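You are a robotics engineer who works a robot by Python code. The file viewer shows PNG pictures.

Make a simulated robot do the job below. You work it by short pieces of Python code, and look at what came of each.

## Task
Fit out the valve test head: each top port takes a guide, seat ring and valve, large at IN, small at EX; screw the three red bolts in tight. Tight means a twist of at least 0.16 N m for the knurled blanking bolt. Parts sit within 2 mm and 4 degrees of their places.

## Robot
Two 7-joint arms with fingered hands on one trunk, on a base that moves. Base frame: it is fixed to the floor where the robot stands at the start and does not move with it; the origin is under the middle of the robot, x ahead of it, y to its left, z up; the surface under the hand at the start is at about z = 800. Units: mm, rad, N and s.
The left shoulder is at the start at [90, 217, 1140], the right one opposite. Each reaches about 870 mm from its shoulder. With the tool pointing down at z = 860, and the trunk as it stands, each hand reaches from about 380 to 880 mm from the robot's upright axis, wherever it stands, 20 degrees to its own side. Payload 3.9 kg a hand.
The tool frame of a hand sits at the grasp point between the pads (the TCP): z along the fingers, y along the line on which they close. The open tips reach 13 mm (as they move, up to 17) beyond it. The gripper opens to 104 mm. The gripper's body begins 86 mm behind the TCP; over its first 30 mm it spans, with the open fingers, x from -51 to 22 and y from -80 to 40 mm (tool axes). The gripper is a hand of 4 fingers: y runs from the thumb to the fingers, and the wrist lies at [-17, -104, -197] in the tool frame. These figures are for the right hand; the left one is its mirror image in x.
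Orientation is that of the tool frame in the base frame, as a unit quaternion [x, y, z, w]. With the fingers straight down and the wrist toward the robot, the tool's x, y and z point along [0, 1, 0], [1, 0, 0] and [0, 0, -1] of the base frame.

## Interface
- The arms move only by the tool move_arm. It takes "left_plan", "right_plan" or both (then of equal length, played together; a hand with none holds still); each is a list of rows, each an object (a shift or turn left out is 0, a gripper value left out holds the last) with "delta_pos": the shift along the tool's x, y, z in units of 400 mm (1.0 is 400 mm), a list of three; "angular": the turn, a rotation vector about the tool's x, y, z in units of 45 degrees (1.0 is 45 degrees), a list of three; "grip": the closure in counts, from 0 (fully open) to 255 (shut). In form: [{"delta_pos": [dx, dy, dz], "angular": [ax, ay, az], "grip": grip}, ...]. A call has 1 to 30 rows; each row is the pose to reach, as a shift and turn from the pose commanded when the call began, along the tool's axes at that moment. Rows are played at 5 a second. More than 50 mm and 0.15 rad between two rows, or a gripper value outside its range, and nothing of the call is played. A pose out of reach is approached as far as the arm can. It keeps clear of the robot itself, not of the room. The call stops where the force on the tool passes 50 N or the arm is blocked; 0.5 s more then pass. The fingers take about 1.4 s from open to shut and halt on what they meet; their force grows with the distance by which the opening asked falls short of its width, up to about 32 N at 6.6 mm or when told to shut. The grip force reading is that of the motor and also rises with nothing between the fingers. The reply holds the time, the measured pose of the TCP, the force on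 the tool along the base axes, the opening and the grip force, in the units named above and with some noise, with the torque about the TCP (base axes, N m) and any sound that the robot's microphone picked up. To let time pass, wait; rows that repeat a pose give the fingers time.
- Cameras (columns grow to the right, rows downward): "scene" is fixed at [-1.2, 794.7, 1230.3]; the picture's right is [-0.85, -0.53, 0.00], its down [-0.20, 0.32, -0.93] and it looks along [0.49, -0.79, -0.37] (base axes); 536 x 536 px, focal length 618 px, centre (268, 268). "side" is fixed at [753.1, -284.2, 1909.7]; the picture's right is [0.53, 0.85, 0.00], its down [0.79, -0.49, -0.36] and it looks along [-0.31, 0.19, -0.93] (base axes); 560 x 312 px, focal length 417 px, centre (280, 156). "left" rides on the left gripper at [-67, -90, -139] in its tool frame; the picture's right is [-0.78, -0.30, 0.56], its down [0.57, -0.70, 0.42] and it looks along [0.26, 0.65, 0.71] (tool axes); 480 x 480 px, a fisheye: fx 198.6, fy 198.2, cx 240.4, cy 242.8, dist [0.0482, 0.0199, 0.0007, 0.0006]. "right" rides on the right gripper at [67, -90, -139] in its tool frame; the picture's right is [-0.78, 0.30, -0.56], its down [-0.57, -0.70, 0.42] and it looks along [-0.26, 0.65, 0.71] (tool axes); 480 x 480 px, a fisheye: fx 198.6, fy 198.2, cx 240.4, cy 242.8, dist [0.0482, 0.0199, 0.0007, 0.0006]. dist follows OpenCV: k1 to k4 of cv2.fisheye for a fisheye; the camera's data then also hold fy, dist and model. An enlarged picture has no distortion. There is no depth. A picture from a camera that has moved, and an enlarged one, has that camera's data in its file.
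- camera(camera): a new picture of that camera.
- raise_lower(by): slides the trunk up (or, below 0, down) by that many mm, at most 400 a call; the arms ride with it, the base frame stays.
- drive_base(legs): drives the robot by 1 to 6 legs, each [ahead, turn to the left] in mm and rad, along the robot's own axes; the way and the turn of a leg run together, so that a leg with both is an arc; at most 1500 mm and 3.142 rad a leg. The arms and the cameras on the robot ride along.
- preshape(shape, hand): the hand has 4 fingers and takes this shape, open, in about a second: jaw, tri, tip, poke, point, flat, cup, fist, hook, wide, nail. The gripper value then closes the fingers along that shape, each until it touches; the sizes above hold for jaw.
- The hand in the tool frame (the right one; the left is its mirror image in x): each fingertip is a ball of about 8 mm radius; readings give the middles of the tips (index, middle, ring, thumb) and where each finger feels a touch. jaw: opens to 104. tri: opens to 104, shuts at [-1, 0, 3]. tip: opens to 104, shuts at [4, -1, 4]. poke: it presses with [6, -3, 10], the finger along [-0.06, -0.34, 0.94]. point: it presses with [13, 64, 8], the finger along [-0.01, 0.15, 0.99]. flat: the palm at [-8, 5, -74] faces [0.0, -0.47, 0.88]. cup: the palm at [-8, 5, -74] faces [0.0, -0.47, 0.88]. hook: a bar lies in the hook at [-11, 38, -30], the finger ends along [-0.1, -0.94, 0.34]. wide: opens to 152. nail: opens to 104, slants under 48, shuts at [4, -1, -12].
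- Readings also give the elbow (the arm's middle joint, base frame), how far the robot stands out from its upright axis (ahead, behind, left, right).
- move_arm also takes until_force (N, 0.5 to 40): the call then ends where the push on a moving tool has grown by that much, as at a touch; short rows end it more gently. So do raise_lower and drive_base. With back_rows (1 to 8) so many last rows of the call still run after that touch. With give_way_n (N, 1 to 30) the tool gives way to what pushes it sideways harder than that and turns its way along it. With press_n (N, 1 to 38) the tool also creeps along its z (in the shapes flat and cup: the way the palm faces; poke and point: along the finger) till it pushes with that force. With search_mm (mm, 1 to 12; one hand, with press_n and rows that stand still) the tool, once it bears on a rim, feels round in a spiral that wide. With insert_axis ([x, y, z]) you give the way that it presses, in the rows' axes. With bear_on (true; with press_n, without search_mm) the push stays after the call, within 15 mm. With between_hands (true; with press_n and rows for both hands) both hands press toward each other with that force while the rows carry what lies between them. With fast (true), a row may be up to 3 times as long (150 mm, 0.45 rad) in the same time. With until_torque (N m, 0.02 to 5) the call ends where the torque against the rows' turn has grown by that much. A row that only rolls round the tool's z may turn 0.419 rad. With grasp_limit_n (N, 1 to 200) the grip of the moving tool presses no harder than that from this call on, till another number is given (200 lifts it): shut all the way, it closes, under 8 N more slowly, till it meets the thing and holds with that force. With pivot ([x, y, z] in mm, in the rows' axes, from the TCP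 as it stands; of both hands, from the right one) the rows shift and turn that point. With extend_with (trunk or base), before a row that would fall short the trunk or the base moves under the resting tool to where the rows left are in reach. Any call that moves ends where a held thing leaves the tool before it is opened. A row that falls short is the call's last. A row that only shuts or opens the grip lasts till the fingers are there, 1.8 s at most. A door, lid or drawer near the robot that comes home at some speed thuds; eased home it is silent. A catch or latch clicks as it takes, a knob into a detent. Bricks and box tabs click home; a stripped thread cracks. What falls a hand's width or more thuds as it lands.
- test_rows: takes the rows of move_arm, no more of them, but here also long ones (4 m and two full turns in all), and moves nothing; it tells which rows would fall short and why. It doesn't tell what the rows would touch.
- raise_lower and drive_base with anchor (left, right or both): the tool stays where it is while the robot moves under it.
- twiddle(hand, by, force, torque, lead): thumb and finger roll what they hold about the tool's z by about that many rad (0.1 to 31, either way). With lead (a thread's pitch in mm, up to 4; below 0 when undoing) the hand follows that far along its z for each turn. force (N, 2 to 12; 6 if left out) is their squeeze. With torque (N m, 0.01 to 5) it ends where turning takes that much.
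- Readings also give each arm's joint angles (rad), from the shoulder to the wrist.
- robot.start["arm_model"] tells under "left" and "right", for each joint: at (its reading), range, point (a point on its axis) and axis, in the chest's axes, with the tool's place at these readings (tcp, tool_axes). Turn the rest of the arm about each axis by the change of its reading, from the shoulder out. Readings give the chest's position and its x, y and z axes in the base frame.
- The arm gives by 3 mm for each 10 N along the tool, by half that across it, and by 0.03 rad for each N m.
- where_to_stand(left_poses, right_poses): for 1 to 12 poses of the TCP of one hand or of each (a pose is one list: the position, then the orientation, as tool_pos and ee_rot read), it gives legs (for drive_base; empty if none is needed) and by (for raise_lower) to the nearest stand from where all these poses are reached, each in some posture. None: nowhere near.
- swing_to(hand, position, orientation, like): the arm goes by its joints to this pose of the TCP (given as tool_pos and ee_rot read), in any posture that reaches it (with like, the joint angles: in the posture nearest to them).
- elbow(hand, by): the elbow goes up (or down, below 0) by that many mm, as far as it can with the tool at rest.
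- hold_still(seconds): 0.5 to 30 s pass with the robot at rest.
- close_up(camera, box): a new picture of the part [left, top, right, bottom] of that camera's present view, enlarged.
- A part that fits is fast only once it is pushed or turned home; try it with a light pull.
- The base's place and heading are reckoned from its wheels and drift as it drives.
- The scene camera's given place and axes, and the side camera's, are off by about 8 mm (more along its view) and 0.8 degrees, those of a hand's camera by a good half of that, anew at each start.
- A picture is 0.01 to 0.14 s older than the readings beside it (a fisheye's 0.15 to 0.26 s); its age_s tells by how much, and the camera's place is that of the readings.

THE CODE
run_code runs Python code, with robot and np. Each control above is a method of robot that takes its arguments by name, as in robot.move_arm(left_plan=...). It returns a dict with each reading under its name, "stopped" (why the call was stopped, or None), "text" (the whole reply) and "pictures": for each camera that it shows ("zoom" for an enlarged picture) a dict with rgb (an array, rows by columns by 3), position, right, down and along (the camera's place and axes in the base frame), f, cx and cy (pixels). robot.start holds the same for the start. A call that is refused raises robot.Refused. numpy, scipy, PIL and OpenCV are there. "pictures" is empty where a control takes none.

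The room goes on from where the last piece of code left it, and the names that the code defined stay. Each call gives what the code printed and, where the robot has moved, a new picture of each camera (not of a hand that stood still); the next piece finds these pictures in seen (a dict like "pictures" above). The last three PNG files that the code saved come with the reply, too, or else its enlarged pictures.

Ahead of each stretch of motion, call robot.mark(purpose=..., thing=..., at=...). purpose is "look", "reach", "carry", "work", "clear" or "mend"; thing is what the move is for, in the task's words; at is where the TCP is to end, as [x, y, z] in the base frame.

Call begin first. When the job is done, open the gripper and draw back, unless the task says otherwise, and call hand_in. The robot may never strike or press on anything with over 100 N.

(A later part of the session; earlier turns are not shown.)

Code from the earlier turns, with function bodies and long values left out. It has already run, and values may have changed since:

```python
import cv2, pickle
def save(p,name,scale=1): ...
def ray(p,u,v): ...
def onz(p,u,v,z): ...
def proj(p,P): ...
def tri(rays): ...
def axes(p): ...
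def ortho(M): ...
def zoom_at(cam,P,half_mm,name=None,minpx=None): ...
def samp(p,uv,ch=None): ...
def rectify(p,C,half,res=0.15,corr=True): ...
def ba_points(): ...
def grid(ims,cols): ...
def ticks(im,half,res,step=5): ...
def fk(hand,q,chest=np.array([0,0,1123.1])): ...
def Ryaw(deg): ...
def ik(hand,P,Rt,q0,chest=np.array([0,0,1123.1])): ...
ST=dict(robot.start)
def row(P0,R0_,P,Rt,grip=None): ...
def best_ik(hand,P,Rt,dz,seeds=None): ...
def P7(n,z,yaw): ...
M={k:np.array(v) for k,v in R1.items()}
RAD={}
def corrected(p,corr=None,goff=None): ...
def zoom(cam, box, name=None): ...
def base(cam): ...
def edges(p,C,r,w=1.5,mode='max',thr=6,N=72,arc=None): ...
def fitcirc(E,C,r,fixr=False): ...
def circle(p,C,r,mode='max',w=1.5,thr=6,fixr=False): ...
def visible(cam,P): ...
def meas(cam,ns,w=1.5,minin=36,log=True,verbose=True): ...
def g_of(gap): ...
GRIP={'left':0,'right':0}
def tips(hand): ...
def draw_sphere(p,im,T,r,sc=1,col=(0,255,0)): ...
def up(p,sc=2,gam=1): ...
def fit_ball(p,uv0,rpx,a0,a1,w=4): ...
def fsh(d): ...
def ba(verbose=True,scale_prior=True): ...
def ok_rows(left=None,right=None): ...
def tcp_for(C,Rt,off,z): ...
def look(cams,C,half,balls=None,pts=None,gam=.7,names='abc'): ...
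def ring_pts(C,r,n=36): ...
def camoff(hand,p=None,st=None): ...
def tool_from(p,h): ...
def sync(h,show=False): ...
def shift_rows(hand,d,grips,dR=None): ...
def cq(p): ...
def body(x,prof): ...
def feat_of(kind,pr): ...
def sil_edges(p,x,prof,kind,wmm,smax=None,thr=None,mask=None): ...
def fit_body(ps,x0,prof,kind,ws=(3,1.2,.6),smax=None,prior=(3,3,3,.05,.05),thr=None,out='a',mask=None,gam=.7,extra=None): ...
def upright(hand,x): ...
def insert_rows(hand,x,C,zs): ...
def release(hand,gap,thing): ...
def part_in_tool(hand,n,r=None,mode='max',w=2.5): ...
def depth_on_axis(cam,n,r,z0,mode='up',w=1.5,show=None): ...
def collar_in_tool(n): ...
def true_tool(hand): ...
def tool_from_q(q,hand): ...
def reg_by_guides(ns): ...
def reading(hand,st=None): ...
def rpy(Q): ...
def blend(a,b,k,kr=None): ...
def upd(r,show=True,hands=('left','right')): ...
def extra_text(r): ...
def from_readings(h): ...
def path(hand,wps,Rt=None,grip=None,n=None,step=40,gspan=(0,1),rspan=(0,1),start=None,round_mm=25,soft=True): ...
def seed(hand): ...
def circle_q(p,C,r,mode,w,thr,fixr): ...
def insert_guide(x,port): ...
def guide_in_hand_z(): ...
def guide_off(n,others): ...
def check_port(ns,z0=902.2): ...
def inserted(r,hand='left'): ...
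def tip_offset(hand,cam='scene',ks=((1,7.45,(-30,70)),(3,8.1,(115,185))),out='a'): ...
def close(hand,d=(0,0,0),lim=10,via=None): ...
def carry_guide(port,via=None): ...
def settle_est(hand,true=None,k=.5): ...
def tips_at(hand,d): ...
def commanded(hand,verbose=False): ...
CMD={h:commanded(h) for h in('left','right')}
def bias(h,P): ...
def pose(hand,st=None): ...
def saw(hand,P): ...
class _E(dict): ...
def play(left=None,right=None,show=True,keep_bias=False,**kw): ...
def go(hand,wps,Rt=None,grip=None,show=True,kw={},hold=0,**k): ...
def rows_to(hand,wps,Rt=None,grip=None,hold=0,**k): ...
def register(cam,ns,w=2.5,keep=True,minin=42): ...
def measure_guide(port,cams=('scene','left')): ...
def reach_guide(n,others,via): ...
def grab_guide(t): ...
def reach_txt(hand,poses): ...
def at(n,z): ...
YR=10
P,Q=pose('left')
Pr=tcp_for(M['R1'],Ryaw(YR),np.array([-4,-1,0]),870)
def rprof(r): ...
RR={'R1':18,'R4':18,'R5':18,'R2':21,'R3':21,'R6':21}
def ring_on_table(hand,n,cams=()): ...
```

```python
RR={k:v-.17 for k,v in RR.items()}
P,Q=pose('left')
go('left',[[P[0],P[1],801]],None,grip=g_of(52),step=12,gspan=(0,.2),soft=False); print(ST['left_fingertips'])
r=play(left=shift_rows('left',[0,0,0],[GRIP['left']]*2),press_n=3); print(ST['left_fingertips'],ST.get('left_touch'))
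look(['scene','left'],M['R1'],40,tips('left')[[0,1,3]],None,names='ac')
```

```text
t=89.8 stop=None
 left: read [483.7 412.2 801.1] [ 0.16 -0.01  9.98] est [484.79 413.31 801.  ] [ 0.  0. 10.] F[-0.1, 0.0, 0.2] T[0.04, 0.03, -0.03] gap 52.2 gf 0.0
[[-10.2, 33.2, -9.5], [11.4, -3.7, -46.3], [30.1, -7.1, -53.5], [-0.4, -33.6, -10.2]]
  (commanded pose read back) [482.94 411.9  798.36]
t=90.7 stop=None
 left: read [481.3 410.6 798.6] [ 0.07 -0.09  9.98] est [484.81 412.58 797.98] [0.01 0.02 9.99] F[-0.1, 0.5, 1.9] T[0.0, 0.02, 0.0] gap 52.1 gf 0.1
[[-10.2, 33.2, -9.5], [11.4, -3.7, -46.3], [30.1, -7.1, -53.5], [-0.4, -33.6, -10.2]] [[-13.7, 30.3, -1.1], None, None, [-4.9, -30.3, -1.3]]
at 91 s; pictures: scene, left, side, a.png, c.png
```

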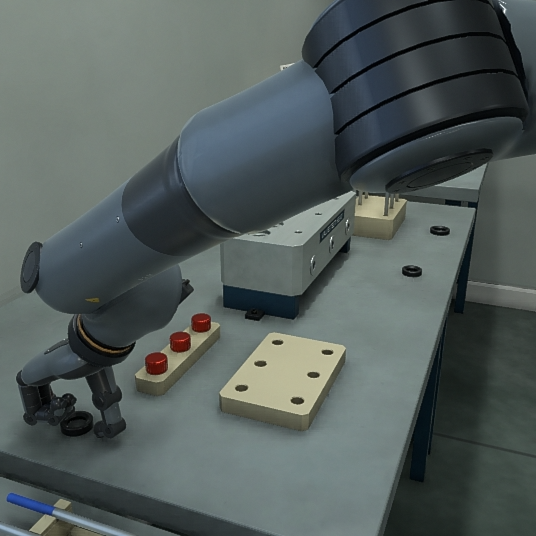

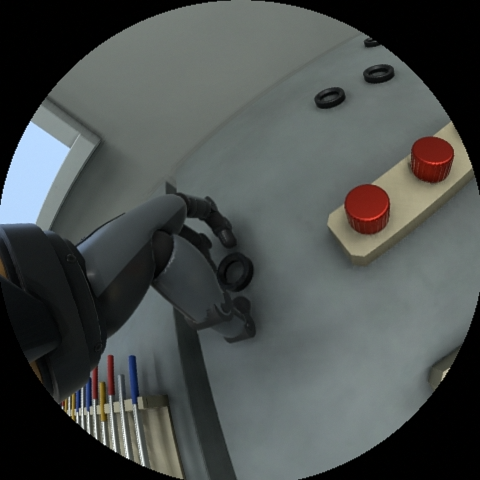

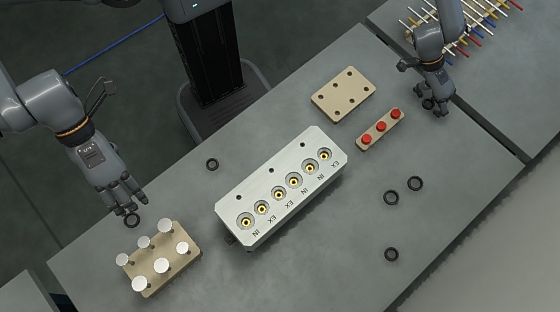

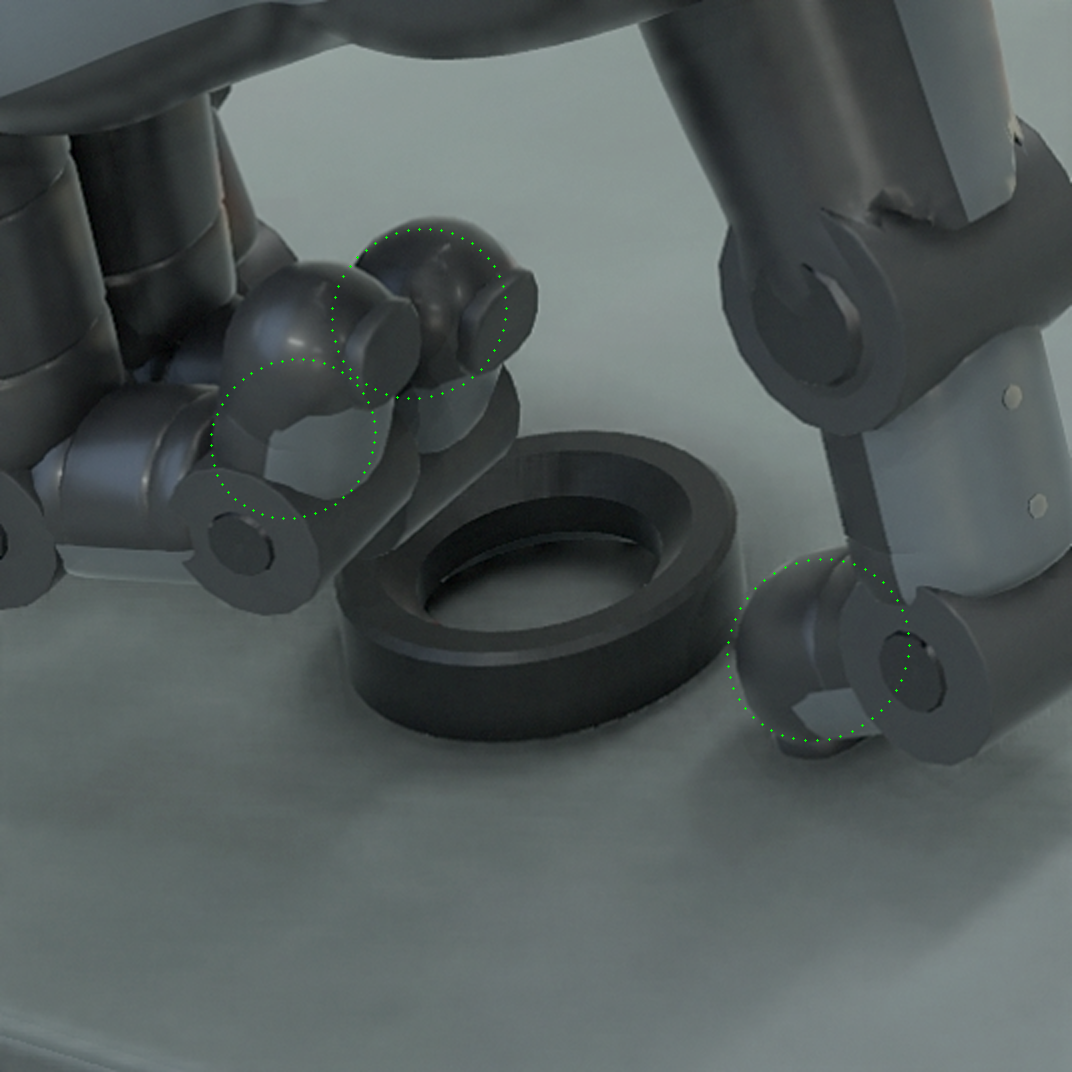

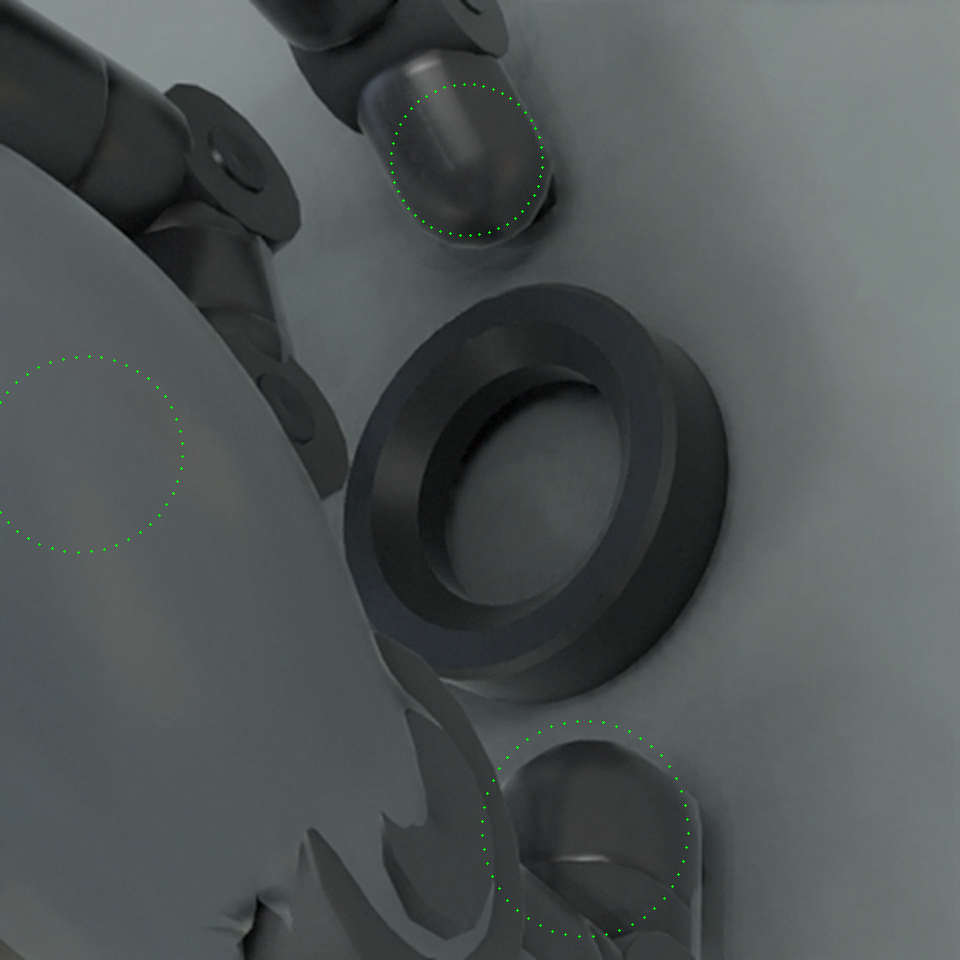

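```python
P,Q=pose('left')
rows=[row(P,Q,P+[0,0,-1.5],Q,g_of(47)),row(P,Q,P+[0,0,-2.3],Q,g_of(46)),row(P,Q,P+[0,0,-2.3],Q,g_of(46))]
r=play(left=rows,press_n=3); print(ST['left_fingertips'],ST.get('left_touch'))
r=play(left=shift_rows('left',[0,0,0],[255]),press_n=3,grasp_limit_n=8); print(ST['left_fingertips'],ST.get('left_touch'))
look(['scene','left'],M['R1'],40,tips('left')[[0,1,3]],None,names='ac')
```

```text
(commanded pose read back) [482.72 411.6  797.45]
t=91.8 stop=stopped in row 3 (left hand): the held thing left the tool; the commanded pose is now the measured one
 left: read [482.8 411.1 797.1] [ 0.16 -0.01  9.98] est [484.58 412.27 797.07] [ 0.14 -0.12  9.91] F[-0.1, -0.4, -0.1] T[0.0, -0.04, 0.03] gap 47.2 gf 0.0
  >> ['stopped in row 3 (left hand): the held thing left the tool; the commanded pose is now the measured one']
[[-9.7, 30.7, -12.8], [11.4, -3.7, -46.3], [30.1, -7.1, -53.5], [-1.2, -33.4, -12.4]] [[-13.7, 30.3, -1.1], None, None, [-4.9, -30.3, -1.3]]
  (commanded pose read back) [482.79 411.47 793.86]
t=94.0 stop=None
 left: read [483.7 411.1 796.2] [ 0.06 -0.25  9.98] est [484.66 412.14 793.48] [ 0.14 -0.11  9.91] F[-0.3, 0.0, 4.5] T[-0.05, -0.06, -0.05] gap 31.0 gf 8.4
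[[-8.8, 21.4, -11.2], [10.8, -2.9, -55.5], [30.0, -6.1, -62.8], [0.4, -25.1, -13.3]] [[-6.9, 16.8, -10.1], None, None, [-1.2, -18.2, -12.5]]
at 94 s; pictures: scene, left, side, a.png, c.png
```

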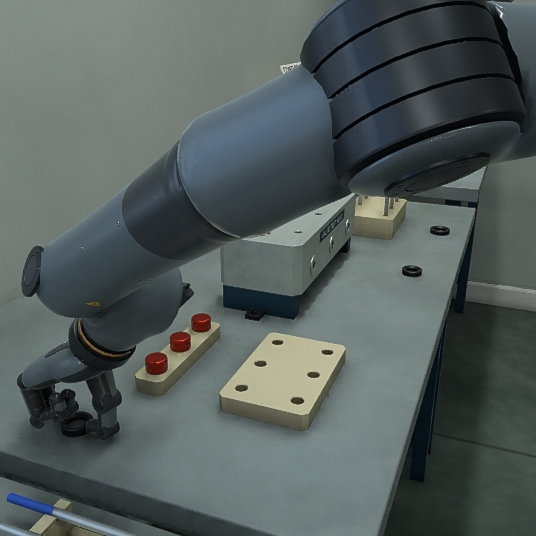

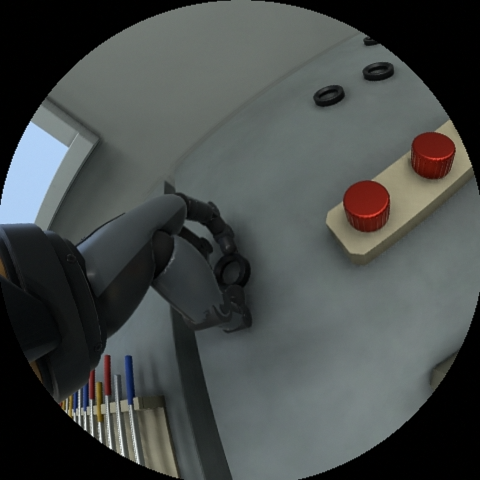

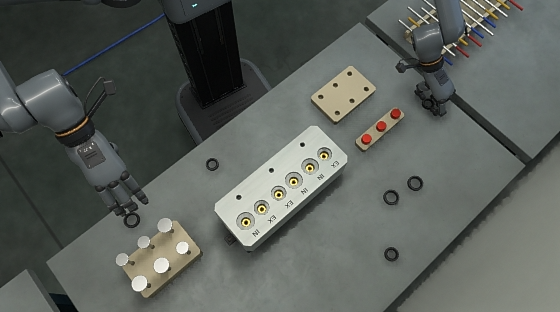

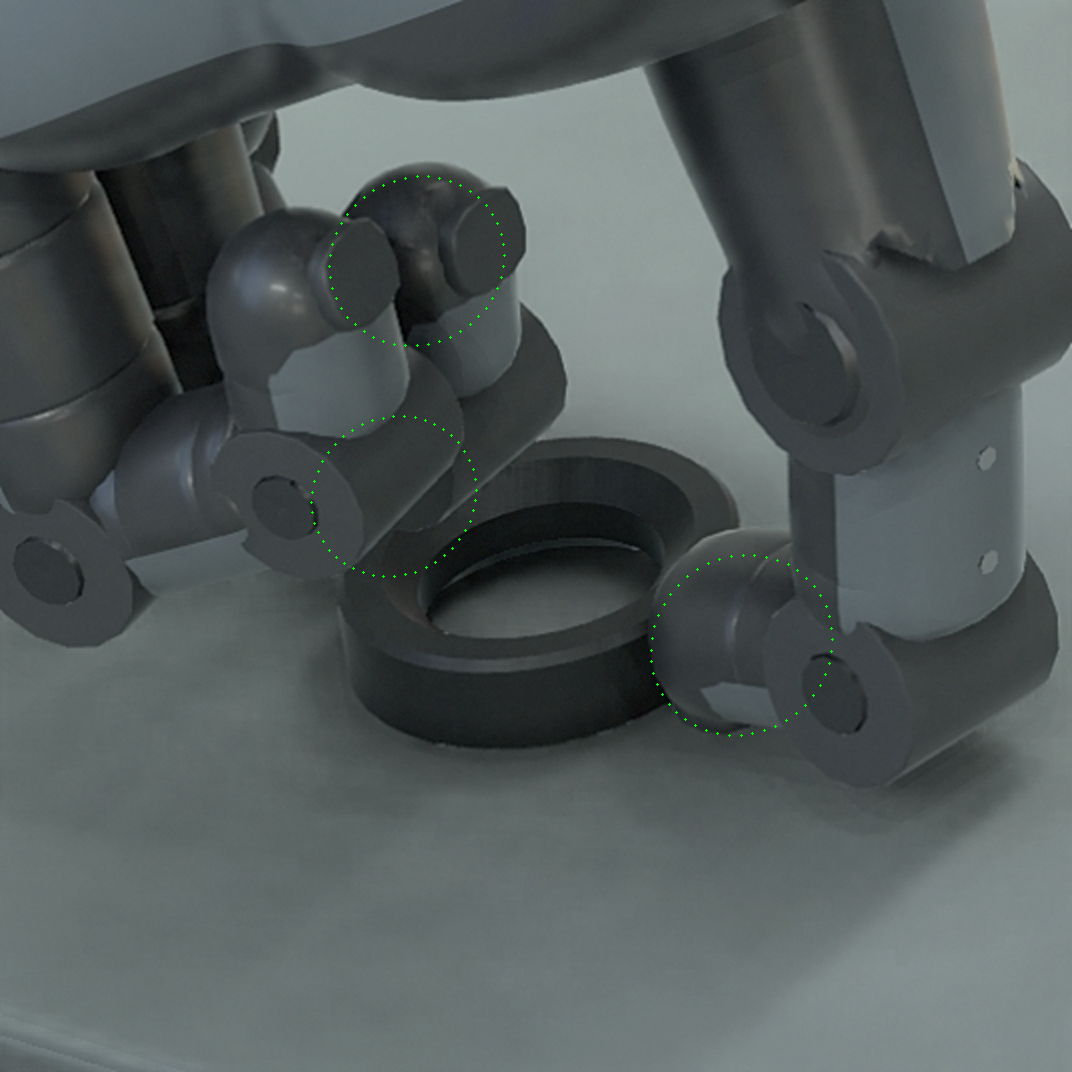

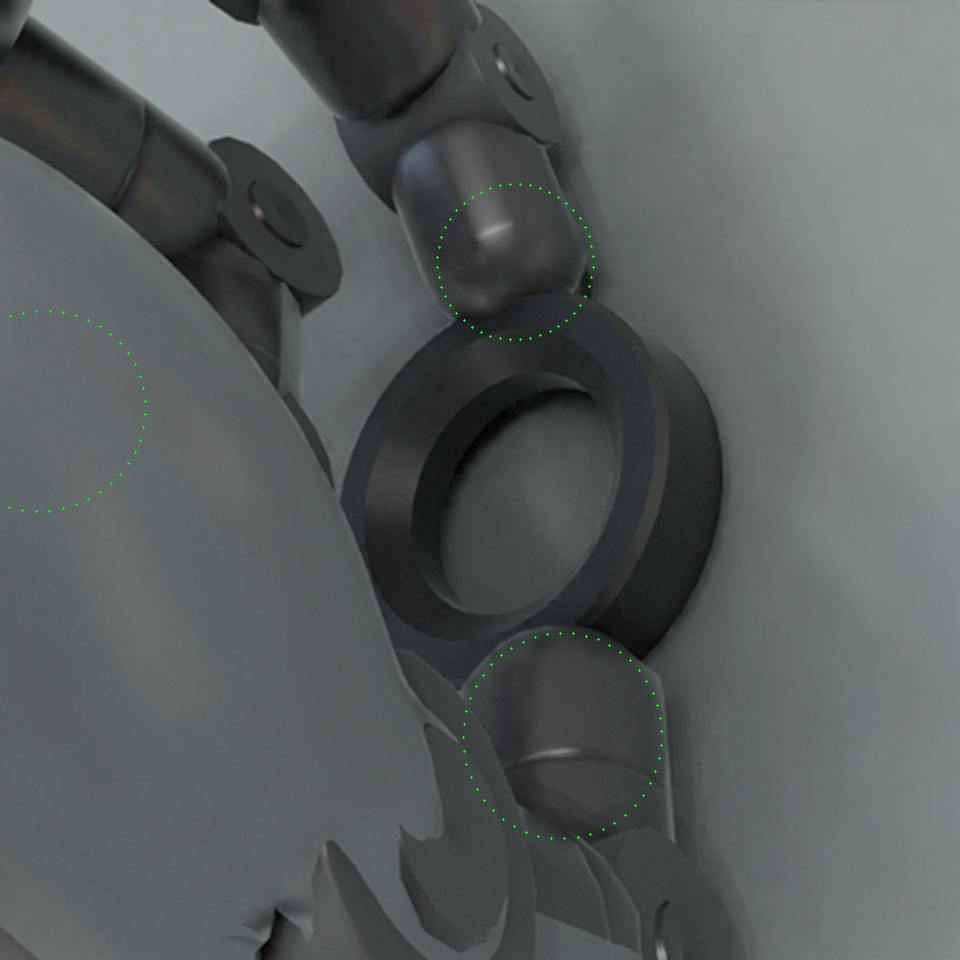

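```python
def carry_ring(hand,port,Rt,off,via,zh=930):
    P,Q=pose(hand); Ph=tcp_for(M[port],Rt,np.array(off,float),zh)
    robot.mark(purpose='carry',thing='seat ring',at=[Ph[0],Ph[1],917])
    C0,Q0=CMD[hand]; lift=[row(C0,Q0,C0+[0,0,z],Q0) for z in(6,14)]
    far=[np.array(a,float) for a in [P+[0,0,75]]+via+[Ph+[0,0,20],Ph]]
    w=[far[0]-(P-C0)]+[a-bias(hand,a) for a in far[1:]]
    Ps=C0+[0,0,14]; rows=path(hand,w,Rt,None,start=(Ps,Q0),step=36,rspan=(.15,.85))
    for x in rows: x['delta_pos']=[float(v) for v in np.array(x['delta_pos'])+Q0.T@np.array([0,0,14.])/400]
    rows=lift+rows+[rows[-1]]; ok_rows(**{hand:rows}); r=play(**{hand:rows}); print(' ',ST[hand+'_fingertips'],ST.get(hand+'_touch')); return r
def measure_ring(hand,n,port,off,cams=('scene',),regs=None):
    register(hand,regs or [k for k in['P1','P2','P3','P4','P5','P6','H1','H2','H3'] if k!=port and k not in FILLED],minin=50)
    P,Q=true_tool(hand); x0=np.array([*(P+Q@np.array(off,float)),0,0])
    for c in cams: base(c)
    ps=[zoom_at(c,x0[:3]+[0,0,2],RR[n]+14) for c in list(cams)+[hand]]
    x=fit_body(ps,x0,rprof(RR[n]),'dark',ws=(3,1.2,.6),prior=(3,3,2,.1,.1),thr=8,gam=.5)
    print(' bottom - port',x[:3]-M[port],'in tool',Q.T@(x[:3]-P)); return x
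FILLED=set()
carry_ring('left','P1',Ryaw(YR),[-4.5,-1.2,0],via=[[484,140,950]])
x=measure_ring('left','R1','P1',[-4.5,-1.2,-3.8],cams=('scene','side'))
```

```text
t=98.2 stop=None
 left: read [484.8  28.  928.7] [ 0.15 -0.18  9.98] est [486.88  27.25 929.99] [ 0.  0. 10.] F[-0.1, 0.7, -1.1] T[0.02, 0.01, 0.02] gap 30.6 gf 7.8
  [[-8.5, 20.5, -12.1], [11.9, -2.5, -57.6], [29.8, -3.4, -63.9], [0.4, -25.1, -13.3]] [[-7.3, 16.5, -9.6], None, None, [-1.4, -17.9, -13.1]]
 reg left ['P2', 'P3', 'P4', 'P5', 'H1', 'H2'] rms 0.22 true [486.25  29.   929.91] [ 0.24  0.05 10.05] true-est [-0.64  1.75 -0.08] true-cmd [1.68 1.53 0.56] true-camread [1.3  1.08 2.62]
 fit [486.03  26.82 932.83] lean deg [-0.05  0.75] sd [0.03 0.03 0.03] [0.1 0.1] [('scene', 56, 72, np.float64(0.02)), ('side', 8, 8, np.float64(0.17)), ('left', 113, 131, np.float64(-0.0))]
 bottom - port [-0.46  4.21 12.45] in tool [-2.1  -0.6  -2.92]
at 98 s; pictures: scene, left, side
```

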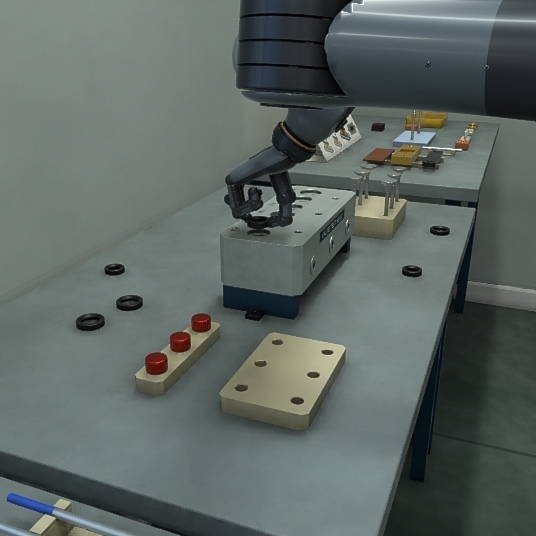

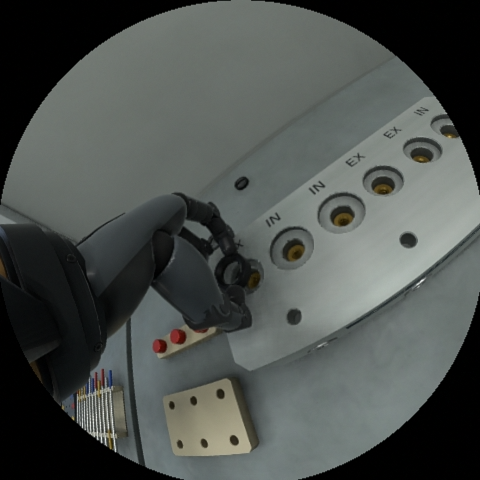

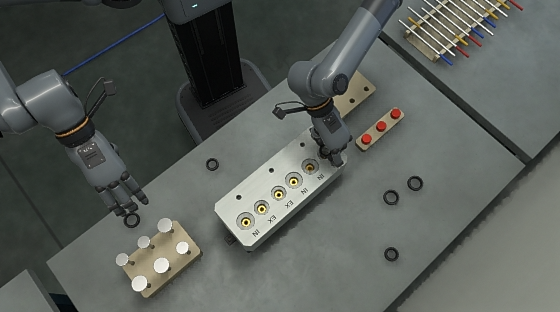

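View /workdir/runs/start0/a.png

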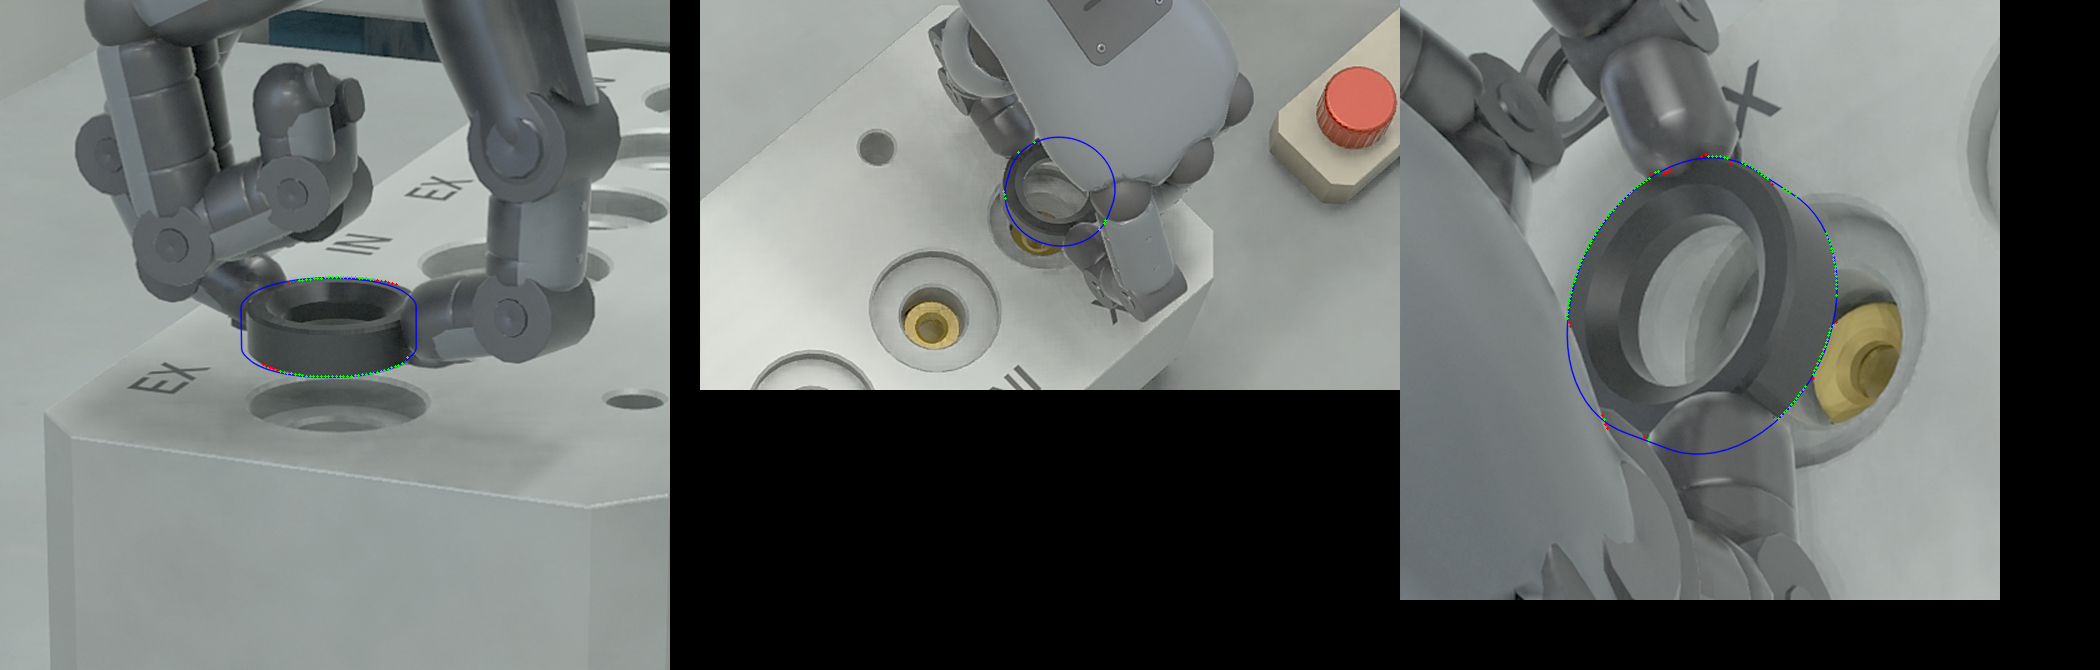

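```python
def overlay_ring(hand,n,x,port,cams,out='a'):
    ims=[]
    for c in cams:
        p=zoom_at(c,x[:3]+[0,0,3],RR[n]+8); im=up(p,1.4,.45); q=cq(p)
        for prof,col in(([(10,RR[n]-3.95)],(255,0,0)),([(10,RR[n]-.7)],(0,255,0))):
            for u,v in proj(q,body(x,prof))[::2]: cv2.circle(im,(int(u*1.4),int(v*1.4)),1,col,-1)
        for u,v in proj(q,ring_pts(M[port],RAD[port],32)): cv2.circle(im,(int(u*1.4),int(v*1.4)),1,(0,0,255),-1)
        ims.append(im)
    save(grid(ims,2),out)
overlay_ring('left','R1',x,'P1',['scene','left','side'])
```

```text
at 98 s; pictures: a.png
```

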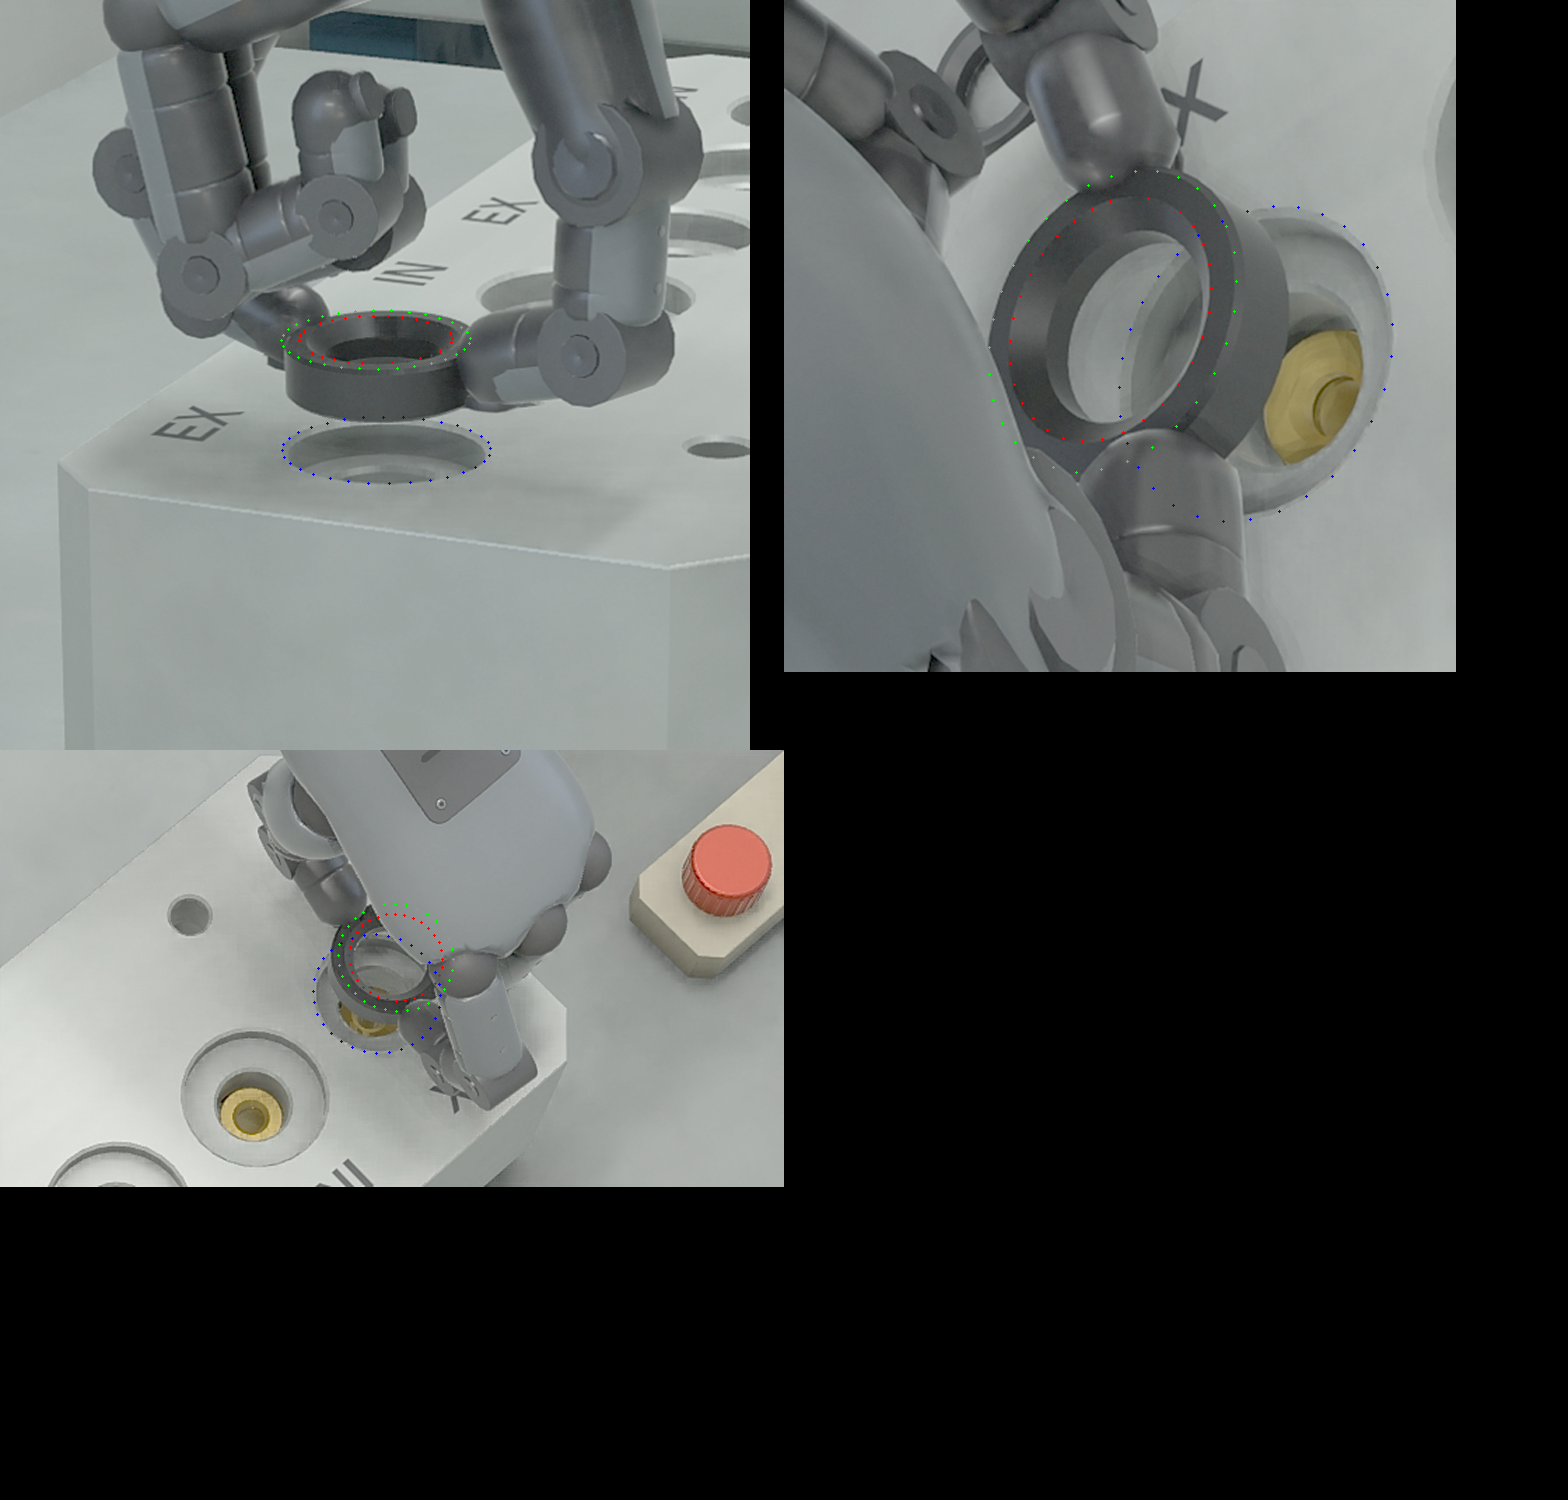

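```python
def lower_ring(hand,x,port):
    P,Q=pose(hand); zc=P[2]-(x[2]-M[port][2])   # TCP height with the ring's underside level with the top
    rows=insert_rows(hand,x,M[port],[zc+9,zc+5,zc+2.5,zc+.5,zc-1.2,zc-3]); ok_rows(**{hand:rows})
    return play(**{hand:rows},until_force=2.5)
def see_ring(hand,n,port,cams=('scene',),z=0):
    register(hand,[k for k in['P1','P2','P3','P4','P5','P6','H1','H2','H3'] if k!=port and k not in FILLED],minin=50,keep=False)
    for c in cams: base(c)
    x0=np.array([*(M[port]+[0,0,z]),0,0]); ps=[zoom_at(c,x0[:3]+[0,0,5],RR[n]+10) for c in list(cams)+[hand]]
    x=fit_body(ps,x0,rprof(RR[n]),'dark',ws=(2.5,1.2,.6),prior=(3,3,2,.1,.1),thr=8,gam=.5)
    print(' bottom - port',x[:3]-M[port]); return x
r=lower_ring('left',x,'P1'); print(ST.get('left_touch'))
x2=see_ring('left','R1','P1')
```

```text
(commanded pose read back) [484.76  23.1  915.18]
t=100.2 stop=stopped in row 6 (left hand): the force on the tool changed by as much as was asked; the commanded pose now lies on the row's line, as far along as the tool got
 left: read [485.7  21.7 915.2] [0.66 0.11 9.98] est [486.44  24.63 915.75] [ 0.75 -0.08  9.99] F[0.1, 0.0, 0.5] T[-0.08, 0.0, 0.01] gap 30.3 gf 8.1
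  >> ["stopped in row 6 (left hand): the force on the tool changed by as much as was asked; the commanded pose now lies on the row's line, as far along as the tool got"]
[[-7.3, 15.2, -10.6], None, None, [-2.7, -18.5, -12.1]]
 reg left ['P2', 'P3', 'P4', 'P5', 'H1', 'H2'] rms 0.27 true [486.51  23.37 916.16] [ 0.76  0.16 10.02] true-est [ 0.07 -1.26  0.41] true-cmd [1.76 0.27 0.97] true-camread [ 0.12 -0.06  0.1 ]
 fit [485.68  20.03 919.94] lean deg [0.87 1.74] sd [0.03 0.02 0.02] [0.09 0.08] [('scene', 86, 92, np.float64(-0.05)), ('left', 129, 143, np.float64(-0.0))]
 bottom - port [-0.81 -2.58 -0.44]
at 100 s; pictures: scene, left, side, a.png
```

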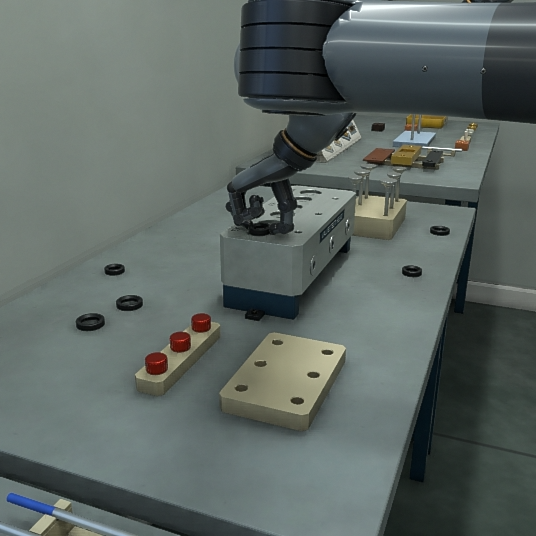

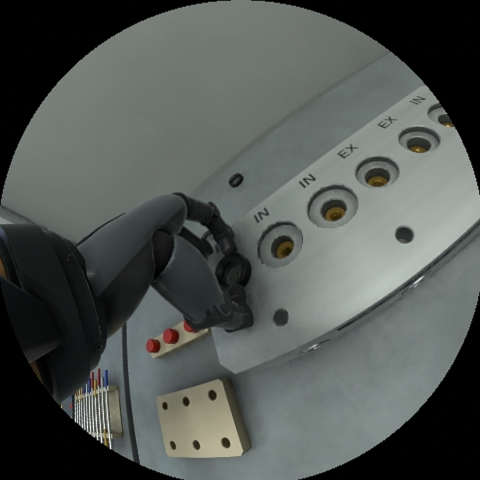

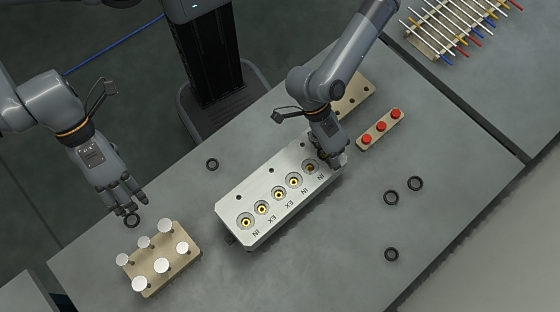

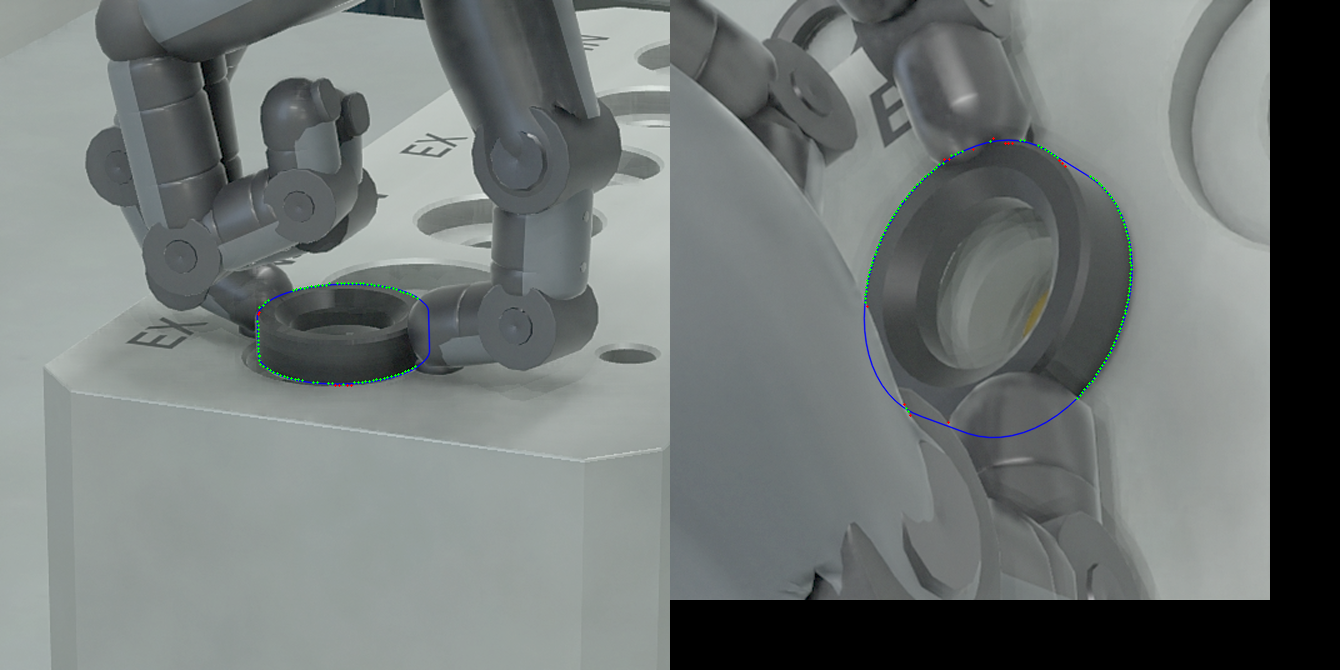

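```python
def nudge(hand,d,**kw):
    P,Q=pose(hand); d=np.array(d,float)
    return play(**{hand:[row(P,Q,P+d*[.6,.6,0],Q),row(P,Q,P+d,Q),row(P,Q,P+d,Q)]},**kw)
r=nudge('left',[.8,2.6,-.3]); print(ST.get('left_touch'))
x2=see_ring('left','R1','P1')
```

```text
t=100.9 stop=None
 left: read [486.7  24.5 914.2] [0.57 0.03 9.82] est [487.31  25.97 915.86] [ 0.75 -0.08  9.99] F[0.5, -1.1, 1.4] T[-0.06, 0.07, 0.01] gap 30.3 gf 8.3
[[-6.3, 16.0, -11.0], None, None, [-3.4, -18.7, -11.1]]
 reg left ['P2', 'P3', 'P4', 'P5', 'H1', 'H2'] rms 0.26 true [487.    24.56 915.97] [ 0.68  0.23 10.  ] true-est [-0.32 -1.4   0.11] true-cmd [ 1.44 -1.13  1.08] true-camread [ 0.09 -1.19 -0.59]
 fit [486.35  21.28 919.52] lean deg [0.53 0.54] sd [0.03 0.02 0.02] [0.1  0.08] [('scene', 84, 89, np.float64(-0.01)), ('left', 122, 149, np.float64(-0.0))]
 bottom - port [-0.14 -1.33 -0.86]
at 101 s; pictures: scene, side, a.png
```

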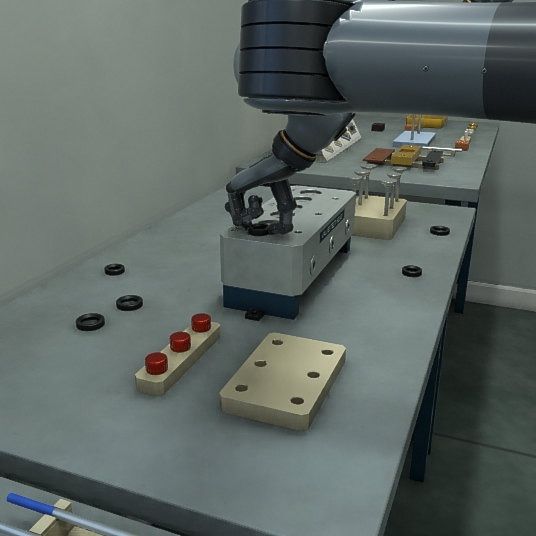

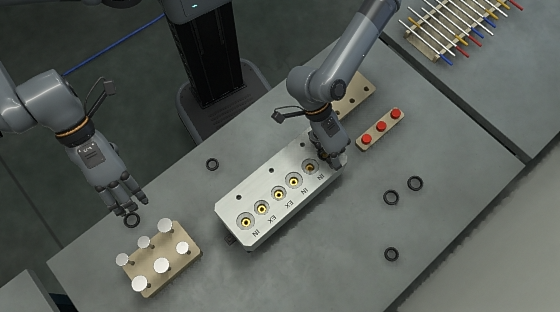

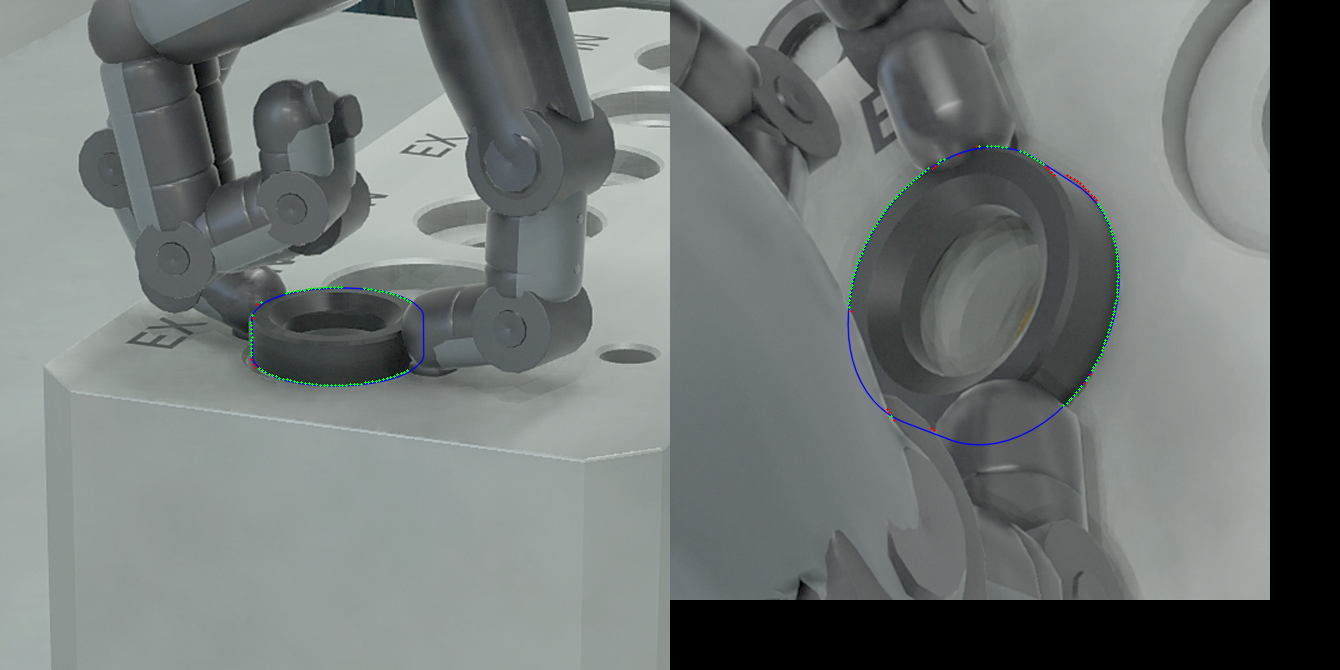

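```python
P,Q=pose('left'); robot.mark(purpose='clear',thing='seat ring',at=P.tolist())
r=play(left=[row(P,Q,P+[0,.7,0],Q,255),row(P,Q,P+[0,.7,0],Q,g_of(44))]); print(ST['left_fingertips'],ST.get('left_touch'))
def ring_top(n,port,cams=('scene','side'),z=-7,out='b',hand=None):
    for c in cams:
        if c!=hand: base(c)
    x0=np.array([*(M[port]+[0,0,z]),0,0]); ims=[]
    for c in cams:
        p=zoom_at(c,M[port],RR[n]+8); im=up(p,1.4,.5); q=cq(p)
        for prof,col in(([(10,RR[n]-3.95)],(255,0,0)),([(10,RR[n]-.7)],(0,255,0))):
            for u,v in proj(q,body(x0,prof))[::2]: cv2.circle(im,(int(u*1.4),int(v*1.4)),1,col,-1)
        u,v=proj(q,M[port])[0]*1.4; h=int((RR[n]+9)*p['f']/np.linalg.norm(M[port]-q['position'])*1.4)
        im=im[max(0,int(v)-h):int(v)+h,max(0,int(u)-h):int(u)+h]; ims.append(cv2.resize(im,None,fx=500/im.shape[1],fy=500/im.shape[1],interpolation=cv2.INTER_CUBIC))
    if out: save(grid(ims,3),out)
    return ims
ring_top('R1','P1',cams=('scene','side','left'));
```

```text
t=102.5 stop=None
 left: read [486.3  25.2 915.8] [ 0.65 -0.06  9.98] est [487.    25.26 915.97] [ 0.75 -0.08  9.99] F[-0.3, 0.1, 1.8] T[-0.05, -0.03, 0.01] gap 46.0 gf 7.8
[[-10.3, 30.3, -12.0], [10.8, -3.8, -45.8], [30.1, -7.1, -55.1], [-1.1, -31.2, -12.6]] [[-14.2, 25.4, -4.2], None, None, [-5.9, -26.1, -4.3]]
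at 102 s; pictures: scene, left, side, b.png
```

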